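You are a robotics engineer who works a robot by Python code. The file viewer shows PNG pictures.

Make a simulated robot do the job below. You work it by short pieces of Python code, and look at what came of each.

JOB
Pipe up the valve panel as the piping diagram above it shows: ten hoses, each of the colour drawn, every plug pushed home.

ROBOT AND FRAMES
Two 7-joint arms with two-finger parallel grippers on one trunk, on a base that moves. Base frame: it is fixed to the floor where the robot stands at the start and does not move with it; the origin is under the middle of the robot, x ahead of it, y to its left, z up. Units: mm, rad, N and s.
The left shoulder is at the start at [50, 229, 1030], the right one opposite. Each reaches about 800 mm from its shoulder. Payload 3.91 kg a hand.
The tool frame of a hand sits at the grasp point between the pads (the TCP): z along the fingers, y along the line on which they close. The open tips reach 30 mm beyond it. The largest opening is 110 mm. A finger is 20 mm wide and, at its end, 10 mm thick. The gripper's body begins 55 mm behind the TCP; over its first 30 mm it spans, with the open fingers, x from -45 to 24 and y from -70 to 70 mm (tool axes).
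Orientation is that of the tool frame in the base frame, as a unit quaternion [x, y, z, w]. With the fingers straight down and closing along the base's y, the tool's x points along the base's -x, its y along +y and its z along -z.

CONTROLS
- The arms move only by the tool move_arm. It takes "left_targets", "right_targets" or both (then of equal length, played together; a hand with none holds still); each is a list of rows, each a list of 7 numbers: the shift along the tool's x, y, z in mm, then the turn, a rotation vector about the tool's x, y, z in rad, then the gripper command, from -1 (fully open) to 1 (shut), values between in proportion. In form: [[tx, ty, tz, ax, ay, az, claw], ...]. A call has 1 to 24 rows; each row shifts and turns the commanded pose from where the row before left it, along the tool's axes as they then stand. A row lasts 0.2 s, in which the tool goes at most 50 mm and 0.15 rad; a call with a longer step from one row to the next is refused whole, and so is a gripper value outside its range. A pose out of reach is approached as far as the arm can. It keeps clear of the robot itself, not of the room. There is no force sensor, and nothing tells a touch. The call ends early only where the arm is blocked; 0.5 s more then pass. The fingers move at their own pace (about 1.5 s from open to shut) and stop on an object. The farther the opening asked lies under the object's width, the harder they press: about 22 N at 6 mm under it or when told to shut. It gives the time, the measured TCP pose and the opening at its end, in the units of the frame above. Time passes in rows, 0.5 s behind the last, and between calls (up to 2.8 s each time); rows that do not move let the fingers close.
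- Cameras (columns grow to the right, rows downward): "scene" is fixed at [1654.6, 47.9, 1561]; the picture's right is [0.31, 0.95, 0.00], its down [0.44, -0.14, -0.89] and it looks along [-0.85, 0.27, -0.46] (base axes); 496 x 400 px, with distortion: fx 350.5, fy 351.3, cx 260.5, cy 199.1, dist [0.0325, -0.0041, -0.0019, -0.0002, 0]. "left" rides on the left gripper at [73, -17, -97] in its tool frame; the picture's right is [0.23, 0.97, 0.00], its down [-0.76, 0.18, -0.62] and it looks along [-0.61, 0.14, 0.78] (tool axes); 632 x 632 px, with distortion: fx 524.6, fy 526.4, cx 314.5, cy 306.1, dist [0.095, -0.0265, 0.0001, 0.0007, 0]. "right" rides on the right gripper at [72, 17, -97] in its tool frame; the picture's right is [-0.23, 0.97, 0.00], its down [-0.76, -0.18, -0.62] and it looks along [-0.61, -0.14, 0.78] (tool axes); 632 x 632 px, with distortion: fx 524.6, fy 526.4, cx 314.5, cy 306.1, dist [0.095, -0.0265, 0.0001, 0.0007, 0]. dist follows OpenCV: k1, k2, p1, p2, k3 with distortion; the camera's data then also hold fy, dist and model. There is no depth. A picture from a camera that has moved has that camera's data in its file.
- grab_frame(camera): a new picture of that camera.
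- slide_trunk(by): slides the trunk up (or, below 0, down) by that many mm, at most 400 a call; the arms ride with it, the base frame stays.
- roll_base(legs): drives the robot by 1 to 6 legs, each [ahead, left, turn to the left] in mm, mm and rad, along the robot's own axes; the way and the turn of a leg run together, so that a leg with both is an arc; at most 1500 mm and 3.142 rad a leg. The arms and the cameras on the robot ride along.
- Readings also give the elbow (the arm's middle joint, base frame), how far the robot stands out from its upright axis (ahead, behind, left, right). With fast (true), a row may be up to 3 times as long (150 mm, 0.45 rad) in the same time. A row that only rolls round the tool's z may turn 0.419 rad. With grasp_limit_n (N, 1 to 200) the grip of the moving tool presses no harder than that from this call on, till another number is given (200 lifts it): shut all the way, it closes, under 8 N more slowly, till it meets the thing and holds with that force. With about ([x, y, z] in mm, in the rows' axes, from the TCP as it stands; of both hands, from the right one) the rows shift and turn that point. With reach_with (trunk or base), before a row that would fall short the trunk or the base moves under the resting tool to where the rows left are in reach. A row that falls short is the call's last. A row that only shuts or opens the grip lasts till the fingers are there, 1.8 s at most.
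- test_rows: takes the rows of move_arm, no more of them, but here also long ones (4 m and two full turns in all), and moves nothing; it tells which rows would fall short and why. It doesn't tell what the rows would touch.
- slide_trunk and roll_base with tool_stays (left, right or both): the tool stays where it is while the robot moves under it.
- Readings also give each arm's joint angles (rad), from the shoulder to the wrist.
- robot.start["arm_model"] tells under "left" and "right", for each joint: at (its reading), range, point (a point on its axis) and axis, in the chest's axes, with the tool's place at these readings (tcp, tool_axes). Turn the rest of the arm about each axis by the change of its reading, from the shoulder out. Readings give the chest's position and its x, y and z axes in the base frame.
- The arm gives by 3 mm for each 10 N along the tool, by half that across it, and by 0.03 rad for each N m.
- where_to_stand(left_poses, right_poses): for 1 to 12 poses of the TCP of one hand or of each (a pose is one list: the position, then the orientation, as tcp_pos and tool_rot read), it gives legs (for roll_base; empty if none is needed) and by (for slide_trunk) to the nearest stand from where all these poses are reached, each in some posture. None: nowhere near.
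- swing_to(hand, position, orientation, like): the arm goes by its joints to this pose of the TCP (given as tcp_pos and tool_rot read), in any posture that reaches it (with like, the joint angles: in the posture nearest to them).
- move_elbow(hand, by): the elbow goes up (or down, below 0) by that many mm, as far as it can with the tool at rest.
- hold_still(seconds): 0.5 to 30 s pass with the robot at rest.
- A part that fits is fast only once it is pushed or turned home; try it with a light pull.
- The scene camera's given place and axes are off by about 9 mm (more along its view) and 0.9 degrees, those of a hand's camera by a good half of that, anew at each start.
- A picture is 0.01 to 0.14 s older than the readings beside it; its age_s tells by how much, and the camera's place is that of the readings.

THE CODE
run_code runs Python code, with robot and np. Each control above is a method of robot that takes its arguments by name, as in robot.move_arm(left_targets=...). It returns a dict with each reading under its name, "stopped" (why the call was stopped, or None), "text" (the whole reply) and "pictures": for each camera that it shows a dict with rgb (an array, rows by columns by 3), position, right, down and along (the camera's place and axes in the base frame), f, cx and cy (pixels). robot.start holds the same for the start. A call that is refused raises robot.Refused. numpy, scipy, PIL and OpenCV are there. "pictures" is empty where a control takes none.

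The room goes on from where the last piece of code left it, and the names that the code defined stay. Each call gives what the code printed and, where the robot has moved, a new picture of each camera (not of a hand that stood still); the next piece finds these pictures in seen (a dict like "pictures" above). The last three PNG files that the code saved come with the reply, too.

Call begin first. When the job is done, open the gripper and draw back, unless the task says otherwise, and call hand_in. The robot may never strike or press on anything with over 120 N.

Request:
begin()

```text
The code runs in /workdir/runs/start0.
time_s: 0.0
left_tcp_pos: [325.3, 476.6, 999.7]
left_tool_rot: [0.001, 1.0, 0.0, 0.0]
left_width: 110.1
left_joint angles: [0.36, 1.84, -0.045, 1.833, 1.906, -1.808, 0.246]
left_elbow: [39.8, 527.6, 1115.1]
right_tcp_pos: [415.8, 28.5, 999.4]
right_tool_rot: [0.0, 1.0, 0.0, -0.001]
right_width: 110.2
right_joint angles: [1.709, 0.115, -1.223, 1.496, -1.452, 1.941, -1.714]
right_elbow: [355.0, -245.4, 1078.5]
trunk travel left (down, up): [-250.0, 253.0]
robot x, y, heading: [0.6, -3.9, 0.002]
stands out: [461.0, 295.0, 591.0, 309.0]
chest position: [0.5, 0.7, 1029.8]
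chest axes: [[1.0, 0.0, 0.0], [0.0, 1.0, 0.0], [0.0, 0.0, 1.0]]
at 0 s; pictures: scene, right, left
```

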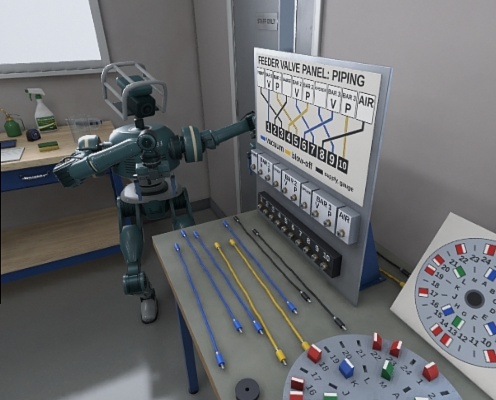

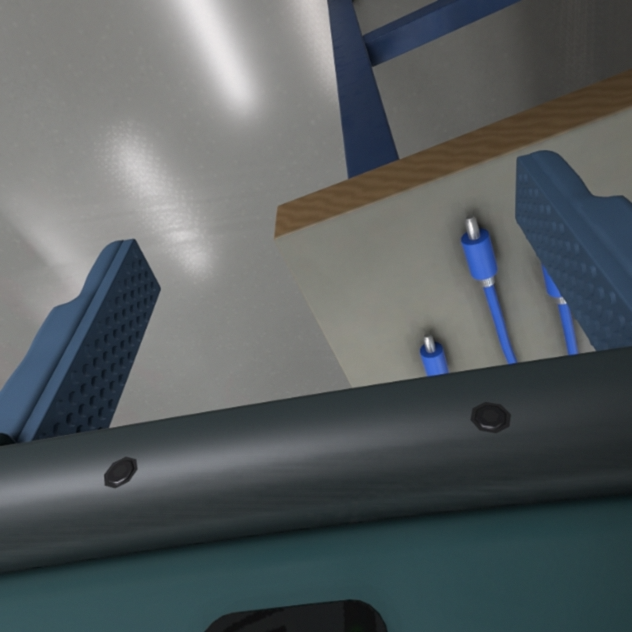

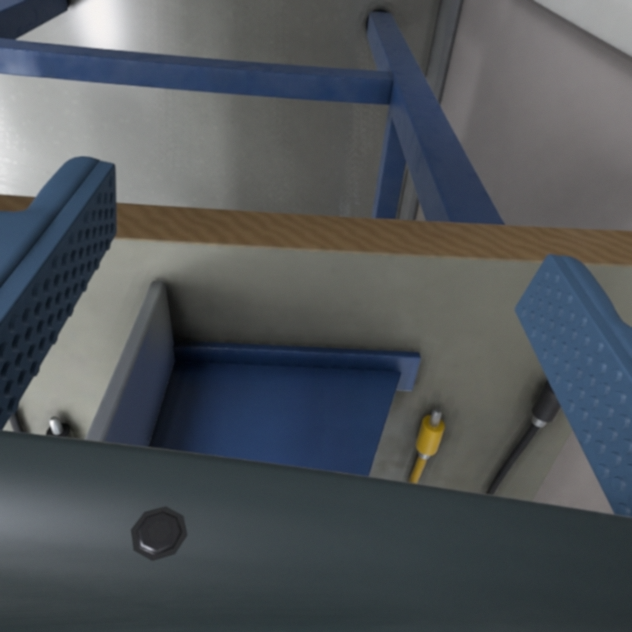

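```python
import json
from PIL import Image
s=robot.start
for k,v in s.items():
    if k!='pictures': print(k, v)
for c,p in s['pictures'].items():
    print(c,{k:(v if k!='rgb' else v.shape) for k,v in p.items()})
im=Image.fromarray(s['pictures']['scene']['rgb'])
im.resize((1488,1200),Image.LANCZOS).save('a.png')
im.crop((230,40,400,320)).resize((850,1400),Image.LANCZOS).save('b.png')
```

```text
stopped None
text time_s: 0.0
left_tcp_pos: [325.3, 476.6, 999.7]
left_tool_rot: [0.001, 1.0, 0.0, 0.0]
left_width: 110.1
left_joint angles: [0.36, 1.84, -0.045, 1.833, 1.906, -1.808, 0.246]
left_elbow: [39.8, 527.6, 1115.1]
right_tcp_pos: [415.8, 28.5, 999.4]
right_tool_rot: [0.0, 1.0, 0.0, -0.001]
right_width: 110.2
right_joint angles: [1.709, 0.115, -1.223, 1.496, -1.452, 1.941, -1.714]
right_elbow: [355.0, -245.4, 1078.5]
trunk travel left (down, up): [-250.0, 253.0]
robot x, y, heading: [0.6, -3.9, 0.002]
stands out: [461.0, 295.0, 591.0, 309.0]
chest position: [0.5, 0.7, 1029.8]
chest axes: [[1.0, 0.0, 0.0], [0.0, 1.0, 0.0], [0.0, 0.0, 1.0]]
time_s 0.0
left_tcp_pos [325.3, 476.6, 999.7]
left_tool_rot [0.001, 1.0, 0.0, 0.0]
left_width 110.1
left_joint angles [0.36, 1.84, -0.045, 1.833, 1.906, -1.808, 0.246]
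left_elbow [39.8, 527.6, 1115.1]
right_tcp_pos [415.8, 28.5, 999.4]
right_tool_rot [0.0, 1.0, 0.0, -0.001]
right_width 110.2
right_joint angles [1.709, 0.115, -1.223, 1.496, -1.452, 1.941, -1.714]
right_elbow [355.0, -245.4, 1078.5]
trunk travel left (down, up) [-250.0, 253.0]
robot x, y, heading [0.6, -3.9, 0.002]
stands out [461.0, 295.0, 591.0, 309.0]
chest position [0.5, 0.7, 1029.8]
chest axes [[1.0, 0.0, 0.0], [0.0, 1.0, 0.0], [0.0, 0.0, 1.0]]
arm_model {'left': {'at': [0.35901, 1.83923, -0.04608, 1.8319, 1.90607, -1.80764, 0.24627], 'range': [[-1.15192, 2.96706], [-0.40143, 2.56563], [-2.56563, 2.56563], [0.03491, 2.51327], [-2.86234, 2.86234], [-2.00713, 2.00713], [-3.00197, 3.00197]], 'point': [[50.0, 164.6, 0.0], [50.0, 229.0, 0.0], [41.3, 318.7, 23.1], [40.1, 528.1, 83.2], [133.7, 524.1, 112.1], [326.0, 475.7, 160.0], [326.1, 475.7, 105.0]], 'axis': [[0.0, -1.0, 0.0], [0.9363, 0.0, 0.3513], [0.0932, -0.9642, -0.2483], [0.2953, 0.2649, -0.918], [-0.9427, 0.2372, -0.2348], [-0.244, -0.9698, 0.0], [0.0, 0.0, 1.0]], 'slides': [False, False, False, False, False, False, False], 'tcp': [326.1, 475.7, -30.0], 'tool_axes': [[-1.0, 0.0003, 0.0], [0.0003, 1.0, 0.0], [0.0, 0.0, -1.0]]}, 'right': {'at': [1.70885, 0.11432, -1.2233, 1.4961, -1.45246, 1.94046, -1.71339], 'range': [[-1.15192, 2.96706], [-0.40143, 2.56563], [-2.56563, 2.56563], [0.03491, 2.51327], [-2.86234, 2.86234], [-2.00713, 2.00713], [-3.00197, 3.00197]], 'point': [[50.0, -164.6, 0.0], [50.0, -229.0, 0.0], [141.5, -239.6, 12.7], [356.2, -245.7, 49.4], [388.5, -160.7, 86.3], [415.5, 27.5, 160.0], [415.5, 27.5, 105.0]], 'axis': [[0.0, -1.0, 0.0], [0.1376, 0.0, -0.9905], [0.984, -0.1141, 0.1367], [-0.1679, -0.3384, 0.9259], [0.1326, 0.923, 0.3613], [-0.9898, 0.1422, 0.0], [0.0, 0.0001, -1.0]], 'slides': [False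, False, False, False, False, False, False], 'tcp': [415.5, 27.6, -30.0], 'tool_axes': [[-1.0, 0.0, 0.0], [0.0, 1.0, 0.0001], [0.0, 0.0001, -1.0]]}}
scene {'position': array([1654.6,   47.9, 1561. ]), 'right': array([0.3062, 0.952 , 0.    ]), 'down': array([ 0.4353, -0.14  , -0.8893]), 'along': array([-0.8466,  0.2723, -0.4572]), 'f': 350.5, 'cx': 260.5, 'cy': 199.1, 'fy': 351.3, 'dist': array([ 0.0325, -0.0041, -0.0019, -0.0002,  0.    ]), 'model': 'radial', 'age_s': 0.024, 'rgb': (400, 496, 3)}
right {'position': array([ 342.2,   43.4, 1097. ]), 'right': array([2.286e-01, 9.735e-01, 1.000e-04]), 'down': array([ 0.7616, -0.1789,  0.6229]), 'along': array([ 0.6064, -0.1423, -0.7823]), 'f': 524.6, 'cx': 314.5, 'cy': 306.1, 'fy': 526.4, 'dist': array([ 0.095 , -0.0265,  0.0001,  0.0007,  0.    ]), 'model': 'radial', 'age_s': 0.049, 'rgb': (632, 632, 3)}
left {'position': array([ 253.5,  457.8, 1095.5]), 'right': array([-2.271e-01,  9.738e-01,  5.000e-04]), 'down': array([0.7611, 0.1773, 0.6239]), 'along': array([ 0.6075,  0.1421, -0.7815]), 'f': 524.6, 'cx': 314.5, 'cy': 306.1, 'fy': 526.4, 'dist': array([ 0.095 , -0.0265,  0.0001,  0.0007,  0.    ]), 'model': 'radial', 'age_s': 0.044, 'rgb': (632, 632, 3)}
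at 0 s; pictures: a.png, b.png
```

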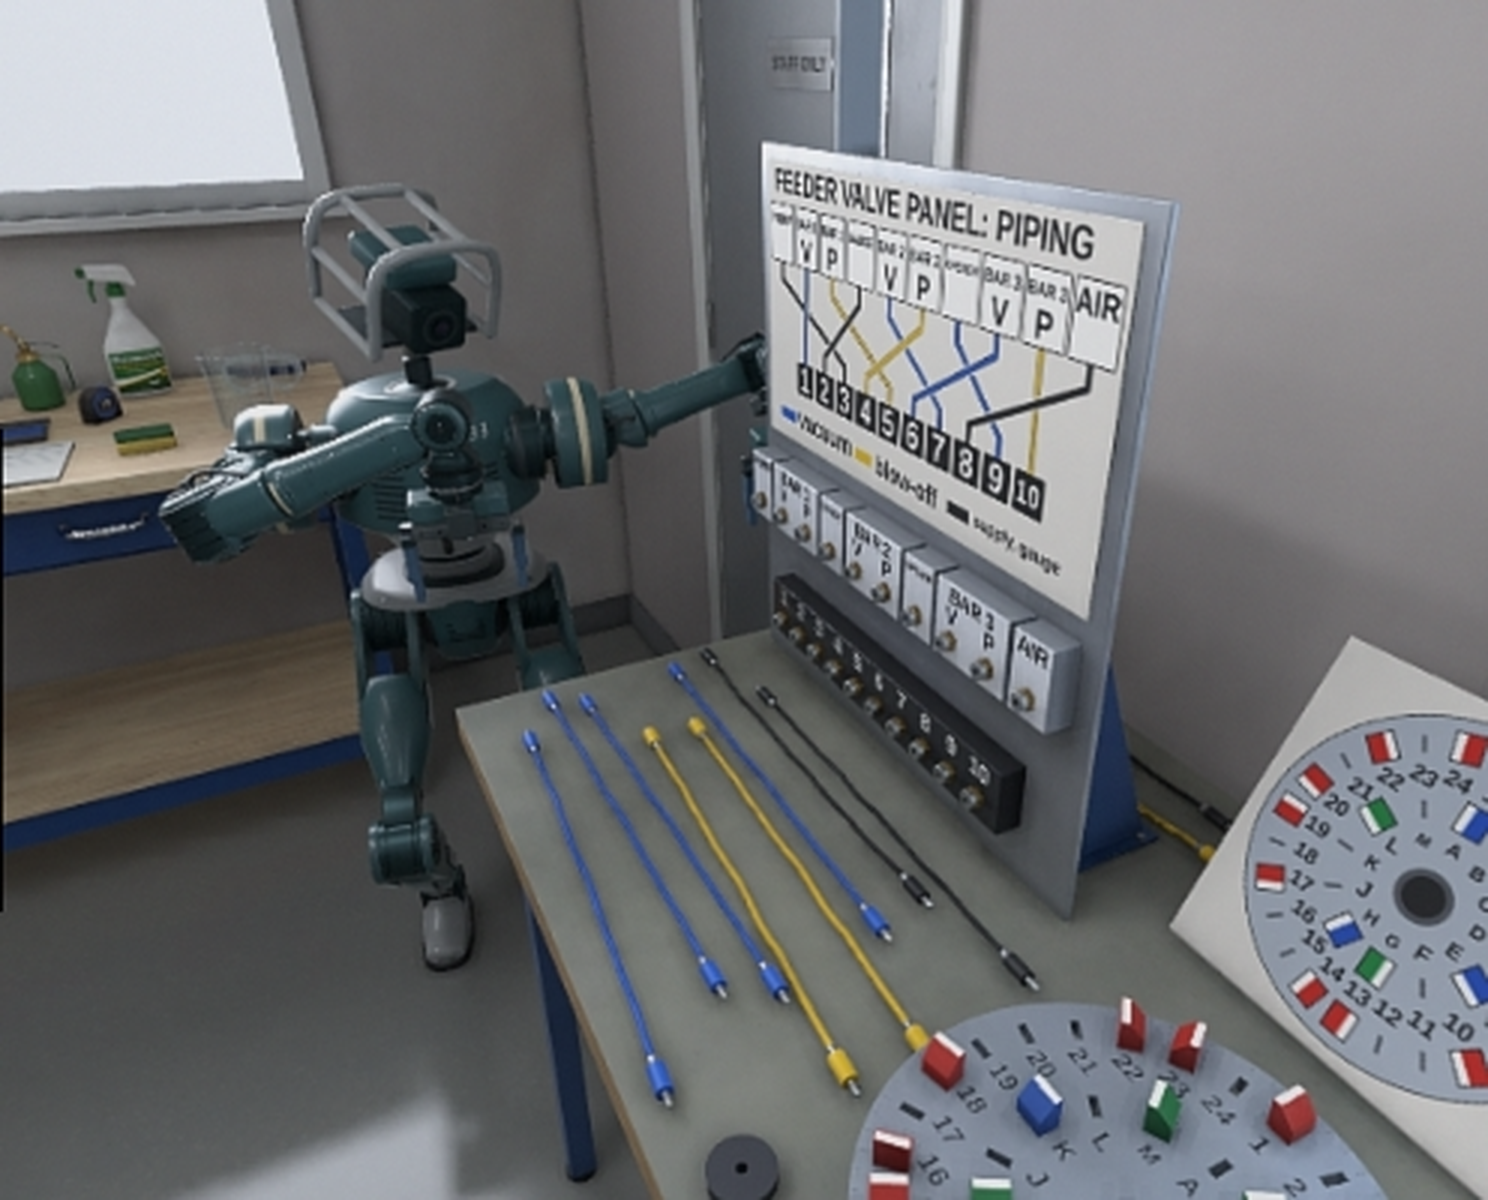

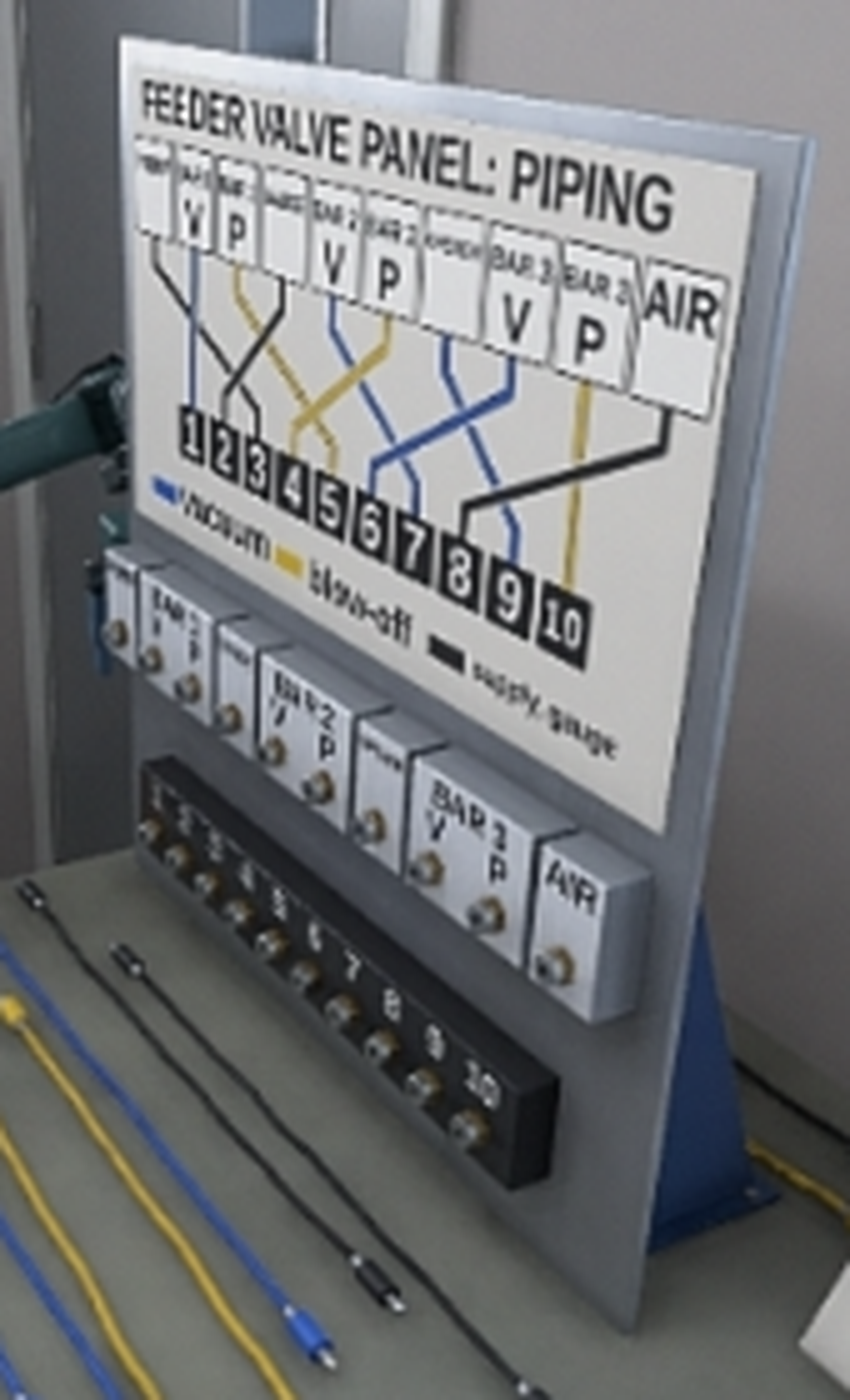

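```python
import cv2
from scipy.spatial.transform import Rotation as Rot
np.set_printoptions(precision=2,suppress=True,linewidth=160)
def Kof(p): return np.array([[p['f'],0,p['cx']],[0,p['fy'],p['cy']],[0,0,1.]])
def Rc(p): return np.array([p['right'],p['down'],p['along']]).T
def ray(p,uv):
    n=cv2.undistortPoints(np.array([[uv]],float),Kof(p),np.array(p['dist'],float))[0,0]
    d=Rc(p)@np.array([n[0],n[1],1]); return np.array(p['position'],float),d/np.linalg.norm(d)
def proj(p,X):
    X=np.atleast_2d(np.array(X,float)); c=(X-p['position'])@Rc(p)
    uv,_=cv2.projectPoints(c,np.zeros(3),np.zeros(3),Kof(p),np.array(p['dist'],float)); return uv[:,0,:].squeeze()
def onplane(p,uv,axis,val):
    o,d=ray(p,uv); return o+d*(val-o[axis])/d[axis]
def tri(obs):
    A=np.zeros((3,3));b=np.zeros(3);rs=[ray(p,uv) for p,uv in obs]
    for o,d in rs:
        M=np.eye(3)-np.outer(d,d);A+=M;b+=M@o
    X=np.linalg.solve(A,b)
    return X,[round(float(np.linalg.norm(np.cross(X-o,d))),1) for o,d in rs]
P=robot.start['pictures']
print(tri([(P['scene'],(152.5,236.5)),(P['right'],(275,237))]))
print(tri([(P['scene'],(182,231)),(P['right'],(473,222))]))
print(tri([(P['scene'],(176.5,244)),(P['right'],(430,340))]))
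```

```text
(array([486.42,  -5.38, 842.03]), [7.7, 7.7])
(array([498.63, 101.53, 849.18]), [8.2, 8.2])
(array([577.97,  72.24, 849.29]), [9.0, 9.0])
at 0 s; pictures: none, as the robot has not moved
```

```python
sc=P['scene']
for n,uv in dict(corner=(456,710),front2=(655,1195),panelR=(1072,918),panelL=(770,640),bl1a=(530,735),bl1b=(668,1100),bk2a=(762,690),bk2b=(1035,985),bk1a=(707,652),bk1b=(930,903),y_back=(1210,855),k_back=(1215,815),disc=(742,1165),wheel=(855,1150),card=(1172,928),backedge=(1135,735)).items():
    print(n,onplane(sc,np.array(uv)/3,2,840))
for n,uv in dict(top_l=(763,145),top_r=(1180,203)).items():
    print(n,onplane(sc,np.array(uv)/3,1,410))
for n,uv in dict(u1=(762,498),u10=(1020,700),l1=(779,618),l10=(968,798)).items():
    print(n,onplane(sc,np.array(uv)/3,1,360))
for n,uv in dict(pl=(160,283),edge1=(120,238),edge2=(520,258),foot=(420,355),y=(437,415),k=(548,400)).items():
    print(n,onplane(P['left'],uv,2,840))
for n,uv in dict(c=(275,237),e=(630,102),f=(352,388)).items():
    print(n,onplane(P['right'],uv,2,840))
```

```text
corner [486.5    0.36 840.  ]
front2 [1174.44  108.06  840.  ]
panelR [1029.52  535.65  840.  ]
panelL [437.95 422.43 840.  ]
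bl1a [569.41  81.59 840.  ]
bl1b [1102.97  132.93  840.  ]
bk2a [558.53 374.21 840.  ]
bk2b [1089.76  461.7   840.  ]
bk1a [443.26 330.92 840.  ]
bk1b [971.33 417.02 840.  ]
y_back [994.79 715.57 840.  ]
k_back [943.42 761.66 840.  ]
disc [1171.88  172.94  840.  ]
wheel [1186.18  255.72  840.  ]
card [1068.37  616.92  840.  ]
backedge [790.18 768.63 840.  ]
top_l [ 463.42  410.   1470.68]
top_r [1180.19  410.   1492.86]
u1 [ 613.73  360.   1125.8 ]
u10 [1171.04  360.   1203.13]
l1 [ 675.19  360.   1006.75]
l10 [1120.09  360.   1089.08]
pl [455.9  410.32 840.  ]
edge1 [429.53 387.5  840.  ]
edge2 [391.19 610.93 840.  ]
foot [476.76 582.54 840.  ]
y [531.47 615.64 840.  ]
k [497.33 685.   840.  ]
c [487.8  -13.73 840.  ]
e [457.34 166.81 840.  ]
f [619.88   5.66 840.  ]
at 0 s; pictures: none, as the robot has not moved
```

```python
for uv in [(462,5),(440,100),(412,215),(378,15)]:
    print(uv,onplane(P['left'],uv,2,0))
for uv in [(635,630),(700,665),(600,640),(580,1180)]:
    print(uv,onplane(sc,np.array(uv)/3,2,0))
S=dict(robot.start)
GR={'left':-1.0,'right':-1.0}
def upd(r):
    for k,v in r.items():
        if k not in('pictures',): S[k]=v
    return r
def pose(h): return np.array(S[h+'_tcp_pos'],float),Rot.from_quat(S[h+'_tool_rot']).as_matrix()
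def ori(psi,th,cam='under',roll=0):
    psi=np.radians(psi);th=np.radians(th)
    z=np.array([np.cos(th)*np.cos(psi),np.cos(th)*np.sin(psi),-np.sin(th)])
    x=np.array([-np.sin(th)*np.cos(psi),-np.sin(th)*np.sin(psi),-np.cos(th)])
    if cam=='top': x=-x
    R=np.array([x,np.cross(z,x),z]).T
    return R@Rot.from_rotvec([0,0,np.radians(roll)]).as_matrix()
def quat(R): return Rot.from_matrix(R).as_quat().tolist()
def mkrows(p0,R0,p1,R1,g,step=40,astep=0.12,n=None):
    rv=Rot.from_matrix(R0.T@R1).as_rotvec()
    if n is None: n=max(1,int(np.ceil(max(np.linalg.norm(p1-p0)/step,np.linalg.norm(rv)/astep))))
    rows=[];R=R0.copy();dR=Rot.from_rotvec(rv/n).as_matrix()
    for i in range(n):
        rows.append([float(v) for v in (R.T@((p1-p0)/n))]+[float(v) for v in rv/n]+[float(g)]);R=R@dR
    return rows
def gcmd(w): return float(np.clip(1-2*w/110.,-1,1))
def play(h,rows,**kw):
    r=None
    for i in range(0,len(rows),24):
        r=upd(robot.move_arm(**{h+'_targets':rows[i:i+24]},**kw))
        if r['stopped']: print('STOPPED',r['stopped']);break
    return r
def err(h,p,R):
    p0,R0=pose(h); return p0-p,np.degrees(Rot.from_matrix(R0@R.T).as_rotvec())
def path(h,wps,step=40,astep=0.12,verbose=True,**kw):
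    p0,R0=pose(h);rows=[]
    for p,R in wps:
        p=p0 if p is None else np.array(p,float);R=R0 if R is None else R
        rows+=mkrows(p0,R0,p,R,GR[h],step,astep);p0,R0=p,R
    r=play(h,rows,**kw)
    e=err(h,p0,R0)
    if verbose or np.linalg.norm(e[0])>4: print(h,'at',S[h+'_tcp_pos'],'err',e[0],e[1],'w',S[h+'_width'])
    return r
def goto(h,p=None,R=None,**kw): return path(h,[(p,R)],**kw)
def test(h,wps):
    p0,R0=pose(h);rows=[]
    for p,R in wps:
        p=p0 if p is None else np.array(p,float);R=R0 if R is None else R
        rows+=mkrows(p0,R0,p,R,GR[h],n=1);p0,R0=p,R
    r=robot.test_rows(**{h+'_targets':rows}); return r['text']
def snap(c):
    r=robot.grab_frame(camera=c); return r['pictures'][c]
def save(p,name,crop=None,z=1,rot=0):
    im=Image.fromarray(p['rgb'] if isinstance(p,dict) else p)
    if crop: im=im.crop(crop)
    if z!=1: im=im.resize((int(im.width*z),int(im.height*z)),Image.BICUBIC)
    if rot: im=im.rotate(rot,expand=True)
    im.save(name)
print(test('left',[([320,520,1180],ori(12,75))]))
print(test('right',[([480,-30,1200],ori(55,40))]))
```

```text
(462, 5) [374.13 757.96   0.  ]
(440, 100) [534.09 782.34   0.  ]
(412, 215) [789.27 817.04   0.  ]
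(378, 15) [420.85 615.82   0.  ]
(635, 630) [-1165.05   483.86     0.  ]
(700, 665) [-901.95  623.11    0.  ]
(600, 640) [-1135.91   372.15     0.  ]
(580, 1180) [555.11  72.05   0.  ]
every row is in reach
every row is in reach
at 0 s; pictures: scene
```

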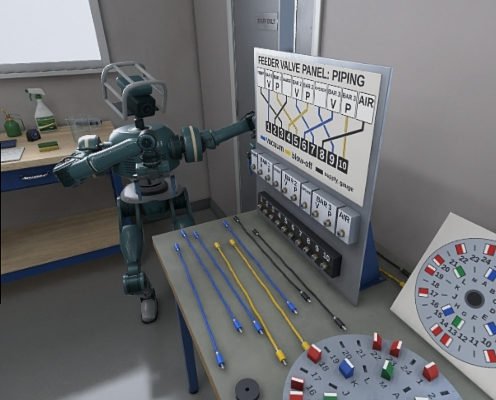

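```python
goto('left',[320,520,1150],ori(12,80))
goto('right',[480,-30,1200],ori(55,40))
```

```text
left at [319.3, 519.9, 1149.8] err [-0.7 -0.1 -0.2] [0.19 0.1  0.23] w 110.1
right at [480.3, -29.2, 1202.4] err [0.3 0.8 2.4] [-0.32 -0.35  0.11] w 110.2
at 4 s; pictures: scene, right, left
```

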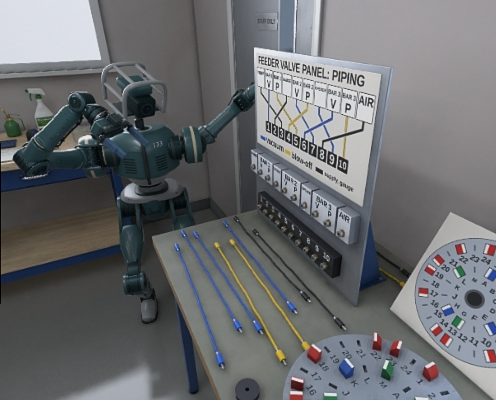

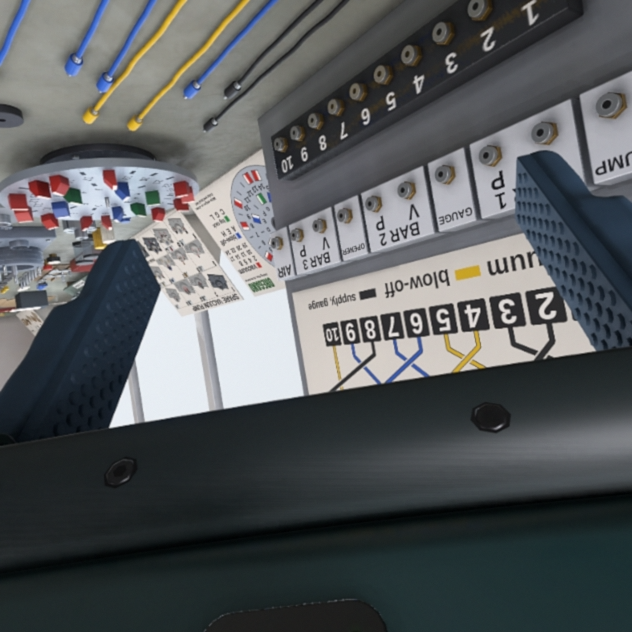

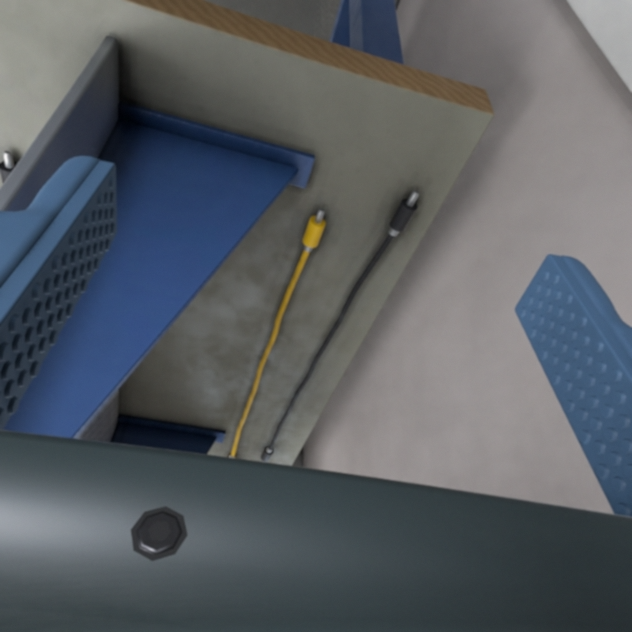

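```python
V1=dict(seen)
print(test('right',[([600,20,1200],ori(70,30))]))
goto('right',[600,20,1200],ori(70,30))
p=snap('right');V2=p
save(p,'a.png',crop=(0,0,632,460),z=2.2,rot=180)
```

```text
right hand would fall short: row 1 (row 1: joint 7 at its end (1 is at the shoulder); short by 101.0 mm and 0.244 rad; another posture of the arm reaches the last pose; with reach_with the robot looks for a place from which the rows are in reach)
right at [505.8, -18.7, 1202.5] err [-94.2 -38.7   2.5] [ -6.88   3.52 -11.61] w 110.2
at 5 s; pictures: scene, right, a.png
```

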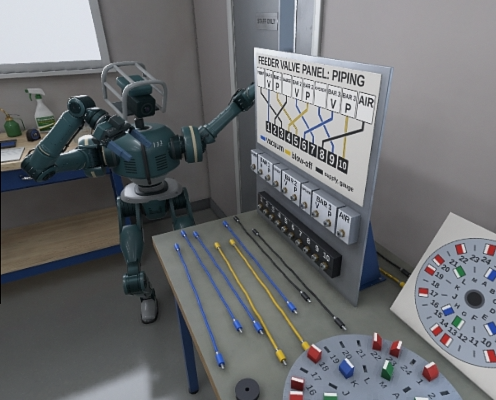

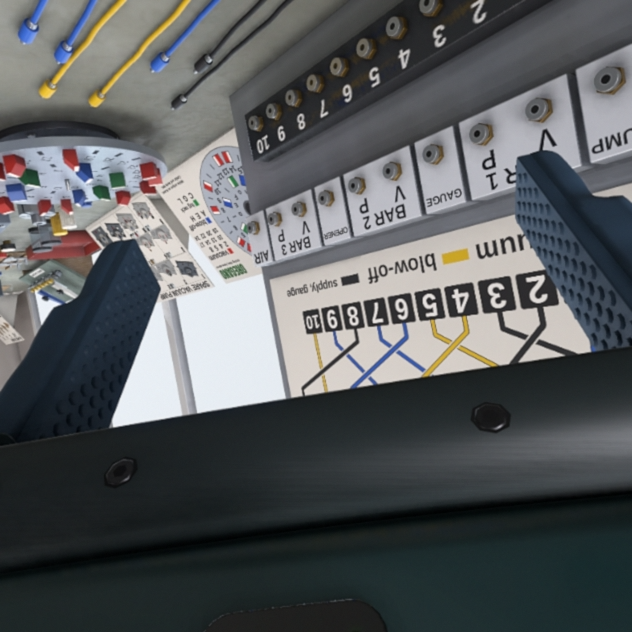

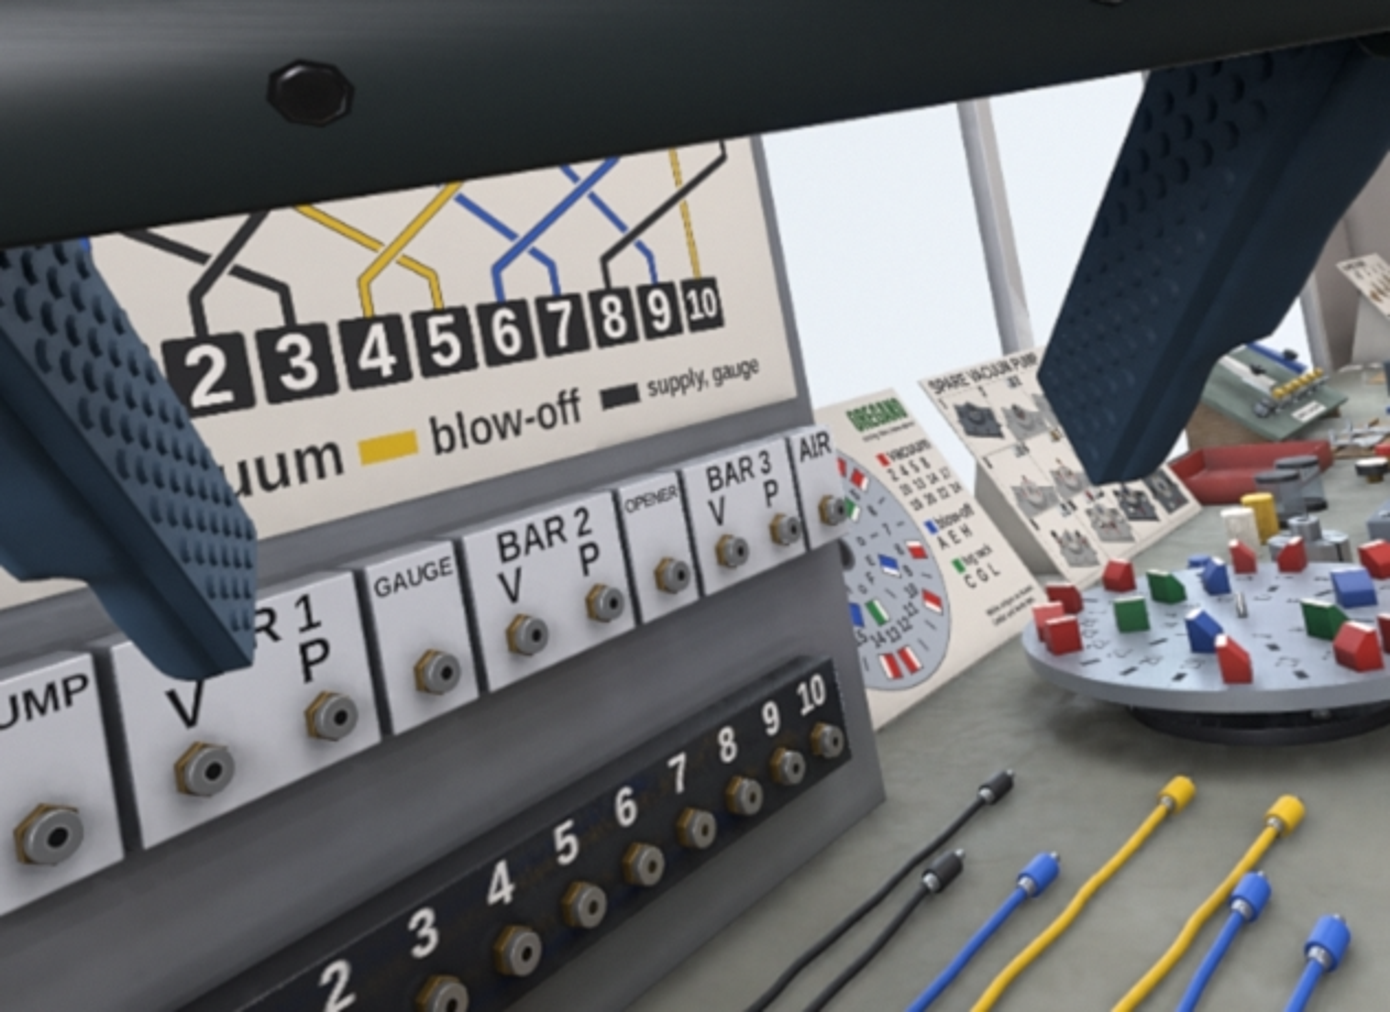

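```python
AM=robot.start['arm_model']
def fk_chest(h,q,allp=False):
    m=AM[h];R=np.eye(3);t=np.zeros(3);pts=[]
    for i in range(7):
        a=np.array(m['axis'][i],float);a/=np.linalg.norm(a);p=np.array(m['point'][i],float)
        pts.append(R@p+t)
        Ri=Rot.from_rotvec(a*(q[i]-m['at'][i])).as_matrix();ti=p-Ri@p
        t=R@ti+t;R=R@Ri
    P_=R@np.array(m['tcp'])+t;Rt=R@np.array(m['tool_axes'],float).T
    return (P_,Rt,np.array(pts)) if allp else (P_,Rt)
def chest(): return np.array(S['chest position'],float),np.array(S['chest axes'],float).T
def fk(h,q,ch=None):
    c,Rc_=ch or chest();p,R=fk_chest(h,q);return c+Rc_@p,Rc_@R
for h in('left','right'):
    p,R=fk(h,S[h+'_joint angles']);print(h,S[h+'_joint angles'],err(h,p,R))
print(S['chest position'],S['chest axes'])
r1=V1['right']
print('U4',tri([(r1,(443,174)),(sc,(827/3,550/3))]))
print('U1',tri([(r1,(606,105)),(sc,(760/3,499/3))]))
print('U10',tri([(r1,(274,243)),(sc,(1019/3,701/3))]))
print('L10',tri([(r1,(278,144)),(sc,(967/3,798/3))]))
print('L2',tri([(r1,(476,8)),(sc,(795/3,634/3))]))
l1=V1['left'];l0=P['left']
print('ytip',tri([(l1,(321,212)),(l0,(437,413))]))
print('panel foot',tri([(l1,(110,37)),(l0,(158,280))]))
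print('bracket',tri([(l1,(314,156)),(l0,(420,353))]))
```

```text
left [0.297, 2.199, 0.044, 1.47, 2.147, -1.791, 0.143] (array([-0.12,  0.48, -0.47]), array([ 0.17,  0.02, -0.03]))
right [1.792, 0.41, -0.899, 1.456, -1.531, 1.435, -3.016] (array([-1.23,  0.85,  0.86]), array([ 0.02, -0.1 , -0.02]))
[0.1, -0.1, 1031.3] [[1.0, -0.0001, 0.0004], [0.0001, 1.0, 0.0001], [-0.0004, -0.0001, 1.0]]
U4 (array([ 669.78,  415.6 , 1073.43]), [5.6, 5.6])
U1 (array([ 505.1 ,  388.79, 1073.89]), [5.4, 5.4])
U10 (array([1003.01,  465.67, 1071.63]), [6.1, 6.1])
L10 (array([948.02, 456.59, 931.54]), [6.0, 6.0])
L2 (array([600.58, 401.75, 934.13]), [5.3, 5.3])
ytip (array([503.  , 600.25, 864.11]), [0.4, 0.4])
panel foot (array([442.14, 411.55, 855.12]), [0.4, 0.4])
bracket (array([458.71, 572.8 , 858.79]), [0.0, 0.0])
at 5 s; pictures: none, as the robot has not moved
```

```python
for uv in [(0,399),(0,290),(100,260),(190,399)]:
    print(uv,onplane(sc,uv,2,0))
wp=[([480,-150,1150],ori(20,75)),([400,-380,1150],ori(-25,80))]
print(test('right',wp))
```

```text
(0, 399) [ 301.96 -766.78    0.  ]
(0, 290) [-532.89 -998.7     0.  ]
(100, 260) [-673.24 -424.3     0.  ]
(190, 399) [577.62  53.69   0.  ]
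every row is in reach
at 5 s; pictures: scene
```

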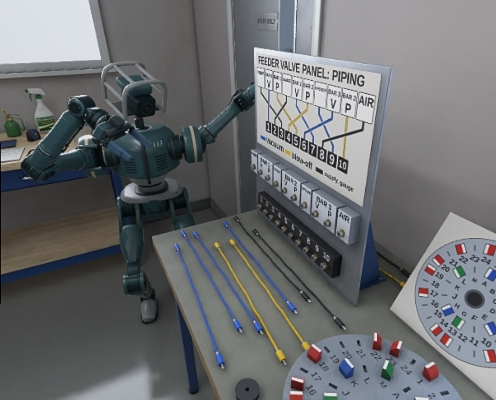

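```python
path('right',wp)
p=snap('right')
for uv in [(0,0),(630,0),(150,420),(500,370)]:
    print(uv,onplane(p,uv,2,0))
print(S['stands out'],S['right_joint angles'])
```

```text
right at [398.4, -382.2, 1148.4] err [-1.6 -2.2 -1.6] [ 0.42  0.26 -0.26] w 110.2
(0, 0) [  286.53 -1041.53     0.  ]
(630, 0) [1110.11  -27.8     0.  ]
(150, 420) [ 1535.68 -2136.07     0.  ]
(500, 370) [2230.1  -793.82    0.  ]
[438.0, 295.0, 590.0, 554.0] [2.588, 1.047, -1.923, 1.552, -1.216, 2.016, -2.215]
at 8 s; pictures: scene, right
```

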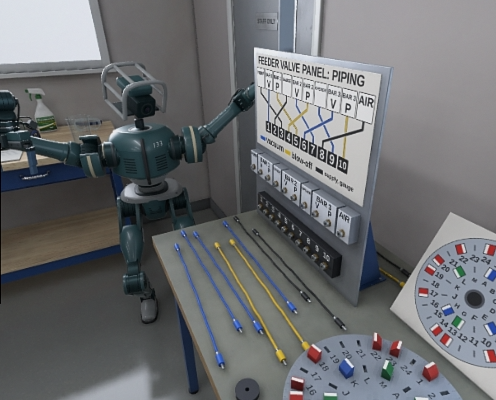

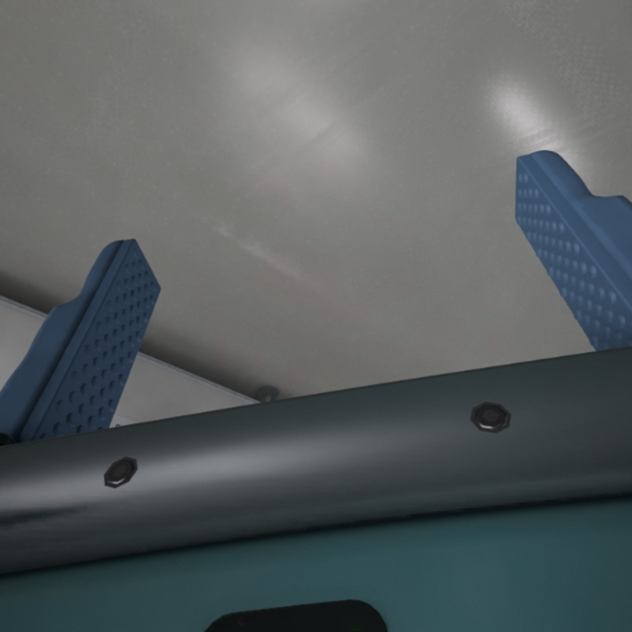

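```python
from scipy.optimize import least_squares
def ikc(h,p,R,q0,wreg=0.02):
    lo,hi=np.array(AM[h]['range']).T;q0=np.clip(np.array(q0,float),lo+1e-3,hi-1e-3)
    def f(q):
        pp,RR=fk_chest(h,q)
        return np.r_[(pp-p)/100,Rot.from_matrix(RR@R.T).as_rotvec()*2,wreg*(q-q0),0.05*((q-(lo+hi)/2)/((hi-lo)/2))**5]
    r=least_squares(f,q0,bounds=(lo,hi));pp,RR,pts=fk_chest(h,r.x,True)
    return r.x,np.linalg.norm(pp-p),np.degrees(np.linalg.norm(Rot.from_matrix(RR@R.T).as_rotvec())),pts,np.min(np.minimum(r.x-lo,hi-r.x))
for h in('left','right'):
    sg=1 if h=='left' else -1
    print(h)
    rng=np.random.default_rng(0);lo,hi=np.array(AM[h]['range']).T
    for i in range(10):
        q,e,ea,pts,m=ikc(h,np.array([560,sg*150,-150]),ori(0,62),rng.uniform(lo,hi),0.002)
        if e<3: print(q,round(m,2),pts[3])
```

```text
left
[ 1.67  0.66 -1.65  1.72  1.21 -1.32  1.12] 0.69 [306.84 402.04  23.95]
[-1.15  2.57  1.06  1.72 -1.72  1.04 -1.94] 0.0 [299.58 383.17 102.1 ]
[ 1.72  0.65 -1.72  1.72 -1.9   1.27 -2.  ] 0.73 [306.21 400.79  36.41]
[ 1.73  0.65 -1.72  1.72 -1.9   1.27 -2.  ] 0.74 [306.14 400.65  37.52]
[ 1.73  0.65 -1.72  1.72 -1.9   1.27 -2.  ] 0.74 [306.14 400.65  37.52]
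[ 1.65  0.66 -1.62  1.72  1.2  -1.33  1.12] 0.68 [307.07 402.26  19.45]
right
[ 1.67  0.66 -1.65  1.72  1.21 -1.32  1.12] 0.69 [ 306.84 -402.03   23.94]
[-1.15  2.57  1.06  1.72 -1.72  1.04 -1.94] 0.0 [ 299.47 -383.23  102.24]
[ 1.72  0.65 -1.72  1.72 -1.9   1.27 -2.  ] 0.73 [ 306.12 -400.93   36.34]
[ 1.73  0.65 -1.72  1.72 -1.9   1.27 -2.  ] 0.74 [ 306.05 -400.8    37.45]
[ 1.73  0.65 -1.72  1.72 -1.9   1.27 -2.  ] 0.74 [ 306.05 -400.8    37.45]
[ 1.65  0.66 -1.62  1.72  1.2  -1.33  1.12] 0.68 [ 307.07 -402.25   19.45]
at 8 s; pictures: none, as the robot has not moved
```

```python
QL=[1.67,0.66,-1.65,1.72,1.21,-1.32,1.12]
r=upd(robot.swing_to(hand='right',position=[400,-330,1100],orientation=quat(ori(0,70)),like=QL))
print(r['text'])
print(test('left',[([310,330,1120],ori(0,75))]))
```

```text
time_s: 13.8
left_tcp_pos: [319.2, 519.9, 1149.6]
left_tool_rot: [-0.106, 0.991, 0.012, 0.086]
left_width: 110.1
left_joint angles: [0.297, 2.199, 0.044, 1.47, 2.147, -1.791, 0.143]
left_elbow: [17.0, 481.1, 1210.0]
right_tcp_pos: [400.7, -330.2, 1100.2]
right_tool_rot: [-0.001, 0.985, 0.001, 0.174]
right_width: 110.2
right_joint angles: [2.519, 1.175, -1.854, 1.89, 1.871, -1.758, 0.712]
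right_elbow: [133.8, -508.2, 1137.1]
trunk travel left (down, up): [-250.0, 253.0]
robot x, y, heading: [0.6, -3.9, 0.002]
stands out: [422.0, 295.0, 590.0, 574.0]
chest position: [-1.0, -0.0, 1031.4]
chest axes: [[1.0, 0.0, 0.0], [0.0, 1.0, 0.0001], [0.0, -0.0001, 1.0]]
every row is in reach
at 14 s; pictures: scene, right
```

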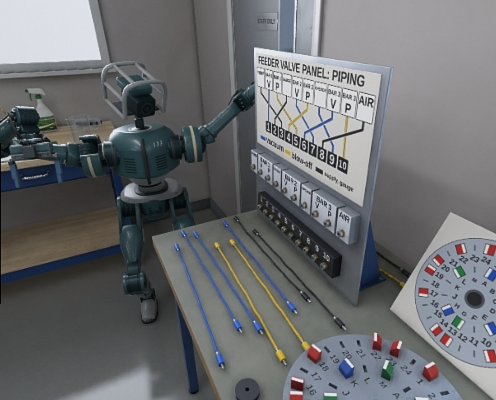

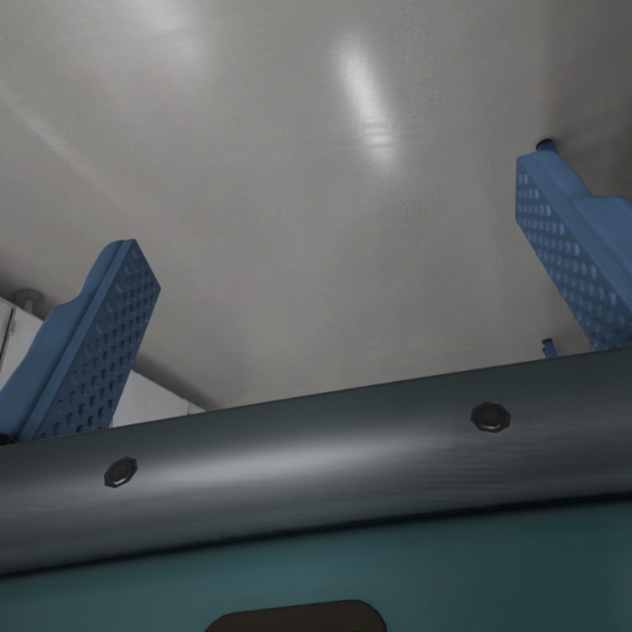

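```python
goto('left',[320,230,1100],ori(0,70))
goto('right',[380,-200,1100],ori(0,70))
print(S['stands out'],S['left_elbow'],S['right_elbow'])
r=upd(robot.roll_base(legs=[[0,-600,0]]))
print(r['text'])
```

```text
left at [318.8, 230.3, 1102.5] err [-1.2  0.3  2.5] [-0.34 -0.04 -0.06] w 110.1
right at [379.7, -200.3, 1099.9] err [-0.3 -0.3 -0.1] [ 0.02  0.3  -0.11] w 110.2
[402.0, 295.0, 514.0, 521.0] [39.1, 441.4, 1256.2] [179.7, -455.0, 1194.8]
time_s: 22.9
left_tcp_pos: [320.7, -381.7, 1102.5]
left_tool_rot: [0.002, 0.985, -0.003, 0.174]
left_width: 110.1
left_joint angles: [0.112, 2.347, 0.6, 2.159, 2.34, -1.351, 0.834]
left_elbow: [40.5, -172.3, 1255.7]
right_tcp_pos: [378.9, -813.7, 1099.9]
right_tool_rot: [0.001, 0.985, 0.001, 0.171]
right_width: 110.2
right_joint angles: [2.498, 0.887, -1.784, 1.997, 2.002, -1.646, 1.087]
right_elbow: [180.7, -1068.0, 1199.8]
trunk travel left (down, up): [-250.0, 253.0]
robot x, y, heading: [-2.3, -614.3, 0.001]
stands out: [402.0, 295.0, 514.0, 521.0]
chest position: [-0.1, -611.3, 1029.5]
chest axes: [[1.0, -0.0021, 0.0], [0.0021, 1.0, 0.0004], [0.0, -0.0004, 1.0]]
at 23 s; pictures: scene, right, left
```

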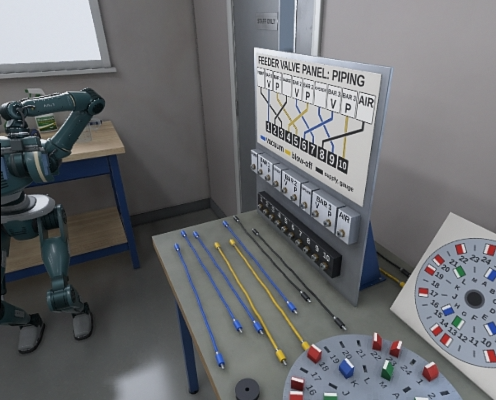

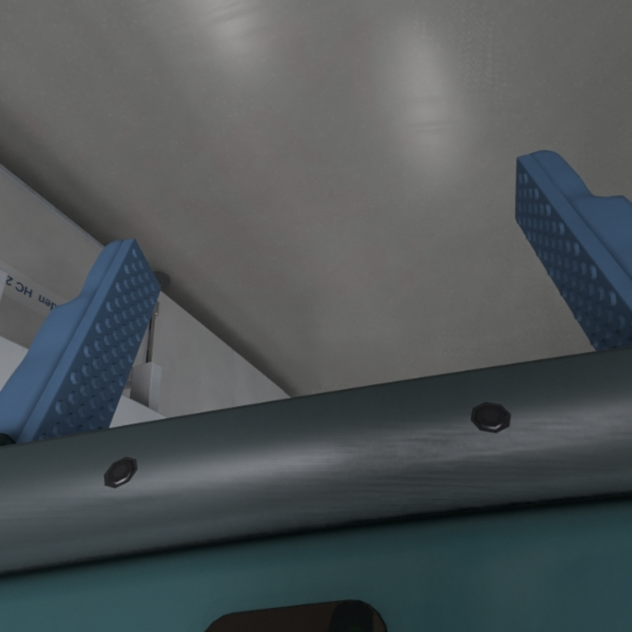

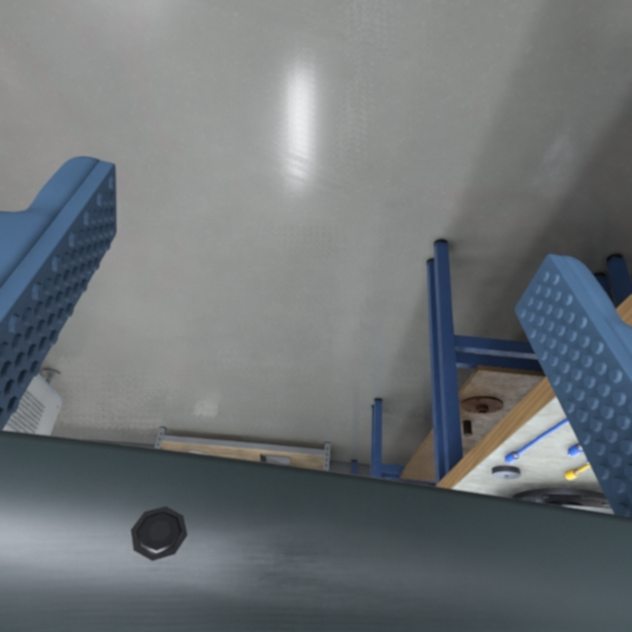

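```python
for uv in [(0,165),(165,280),(290,395)]: print(onplane(seen['right'],uv,2,0))
r=upd(robot.roll_base(legs=[[915,40,0],[0,0,np.radians(99.5)]]))
print(r['text'])
```

```text
[ 1123.54 -1766.68     0.  ]
[ 1742.67 -1599.7      0.  ]
[ 2972.19 -1445.24     0.  ]
time_s: 31.6
left_tcp_pos: [638.9, -289.2, 1102.3]
left_tool_rot: [0.734, -0.657, -0.127, -0.118]
left_width: 110.1
left_joint angles: [0.112, 2.347, 0.6, 2.159, 2.34, -1.351, 0.834]
left_elbow: [464.4, -588.8, 1253.4]
right_tcp_pos: [1061.4, -181.1, 1098.9]
right_tool_rot: [0.735, -0.656, -0.128, -0.114]
right_width: 110.2
right_joint angles: [2.498, 0.885, -1.784, 1.997, 2.002, -1.646, 1.087]
right_elbow: [1339.5, -348.7, 1196.1]
trunk travel left (down, up): [-250.0, 253.0]
robot x, y, heading: [906.5, -579.3, 1.685]
stands out: [402.0, 295.0, 515.0, 521.0]
chest position: [904.7, -581.6, 1030.9]
chest axes: [[-0.1137, 0.9935, 0.0], [-0.9935, -0.1137, -0.0001], [-0.0001, 0.0, 1.0]]
at 32 s; pictures: scene, right, left
```

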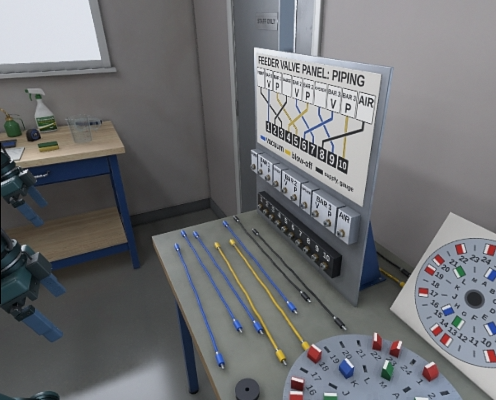

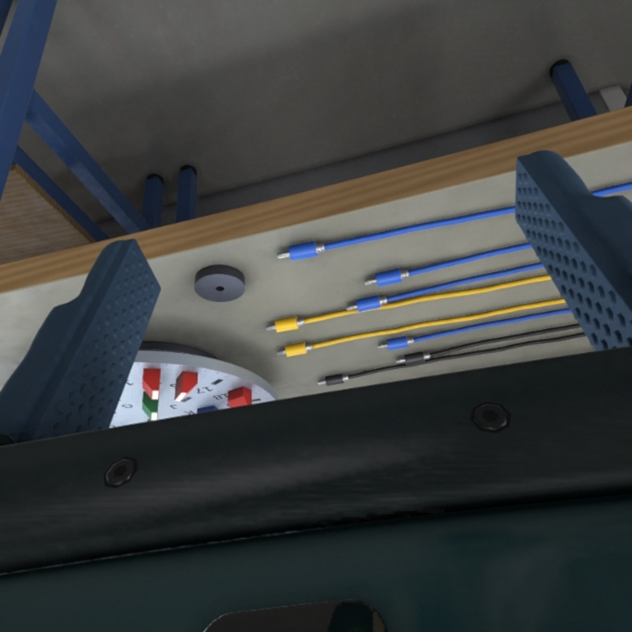

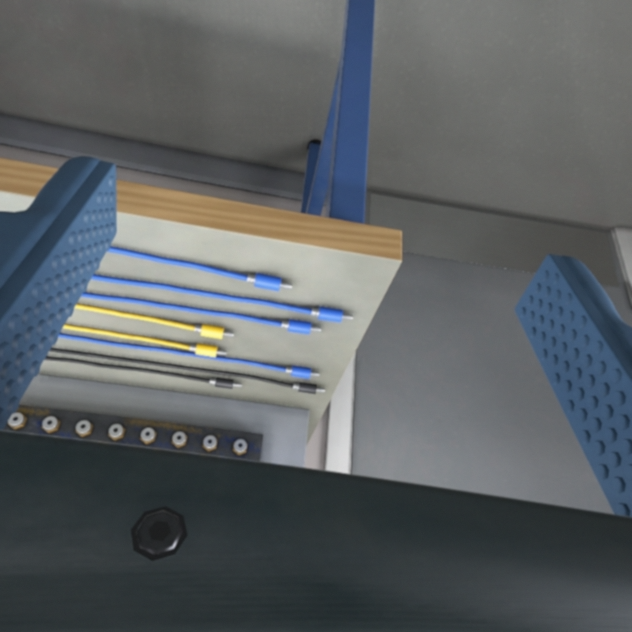

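```python
AL=np.radians(9.5);O=np.array([754.,427.,0])
def RP(): return Rot.from_rotvec([0,0,AL]).as_matrix()
def W(u,n=None,z=None):
    v=np.array(u if n is None else [u,n,z],float); return O+v@RP().T
def U(X): return (np.array(X,float)-O)@RP()
def PO(h,th,cam='under',roll=0): return ori(np.degrees(AL)+90+h,th,cam,roll)
def where():
    c,R=chest(); print('chest',U(c),'hd',np.degrees(np.arctan2(R[1,0],R[0,0])-AL)-90)
    for h in('left','right'): print(h,U(S[h+'_tcp_pos']),'elbow',U(S[h+'_elbow']),S[h+'_joint angles'],S[h+'_width'])
def drive(u,n,hd=0,**kw):
    c,R=chest();a=np.arctan2(R[1,0],R[0,0]);d=W(u,n,0)-c;d=R.T@np.array([d[0],d[1],0])
    da=(AL+np.radians(90+hd)-a+np.pi)%(2*np.pi)-np.pi
    legs=[[float(d[0]),float(d[1]),0.]]
    if abs(da)>0.02: legs.append([0,0,float(da)])
    r=upd(robot.roll_base(legs=legs,**kw))
    if r['stopped']: print('STOPPED',r['stopped'])
    where()
drive(0,-700)
wl=[(W(-60,-290,1280),PO(-5,30))];wr=[(W(130,-260,1080),PO(15,50))]
print(test('left',wl),test('right',wr))
```

```text
chest [   0.99 -699.35 1031.  ] hd -0.21758898141067107
left [-228.53 -378.67 1101.9 ] elbow [-443.73 -654.64 1253.3 ] [0.112, 2.347, 0.6, 2.159, 2.34, -1.351, 0.834] 110.1
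right [ 203.99 -319.96 1100.6 ] elbow [ 459.73 -519.7  1196.8 ] [2.498, 0.885, -1.784, 1.997, 2.002, -1.646, 1.087] 110.2
left hand would fall short: row 1 (row 1: joint 2 at its end (1 is at the shoulder); short by 49.0 mm and 0.14 rad; another posture of the arm reaches the last pose; with reach_with the robot looks for a place from which the rows are in reach) every row is in reach
at 34 s; pictures: scene, right, left
```

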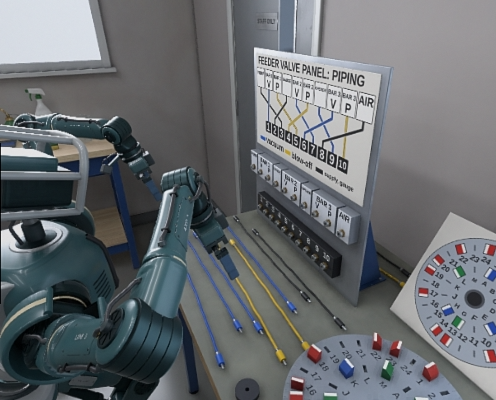

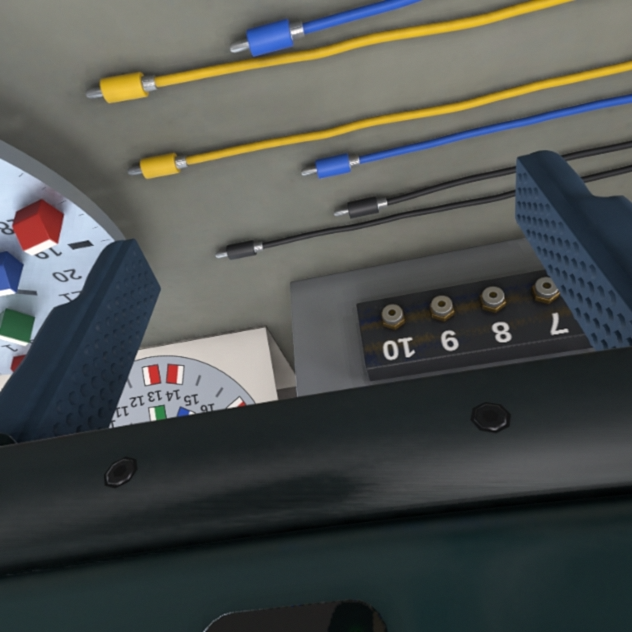

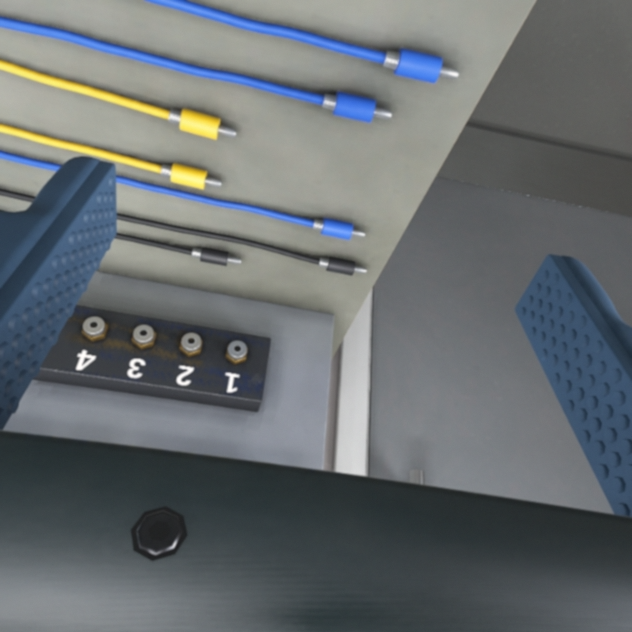

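```python
r=upd(robot.slide_trunk(by=100));where()
r=upd(robot.swing_to(hand='left',position=W(-100,-270,1270).tolist(),orientation=quat(PO(-12,30)),like=[1.9,0.66,-1.65,1.72,1.21,-1.0,1.12]))
print(r['stopped']);where()
p=snap('left');DIA=p
save(p,'a.png',crop=(0,0,632,500),z=2.2,rot=180)
```

```text
chest [   0.33 -699.04 1126.7 ] hd -0.22324365358730347
left [-229.32 -379.15 1201.3 ] elbow [-440.68 -657.59 1353.1 ] [0.112, 2.351, 0.604, 2.15, 2.346, -1.356, 0.831] 110.1
right [ 203.35 -319.54 1198.5 ] elbow [ 458.31 -521.5  1292.  ] [2.498, 0.883, -1.78, 1.988, 2.004, -1.651, 1.084] 110.2
Traceback (most recent call last):
  File "code15", line 3, in <module>
    r=upd(robot.swing_to(hand='left',position=W(-100,-270,1270).tolist(),orientation=quat(PO(-12,30)),like=[1.9,0.66,-1.65,1.72,1.21,-1.0,1.12]))
          ~~~~~~~~~~~~~~^^^^^^^^^^^^^^^^^^^^^^^^^^^^^^^^^^^^^^^^^^^^^^^^^^^^^^^^^^^^^^^^^^^^^^^^^^^^^^^^^^^^^^^^^^^^^^^^^^^^^^^^^^^^^^^^^^^^^^^^
Refused: it found no way there; nothing moved
at 36 s; pictures: scene, right, left
```

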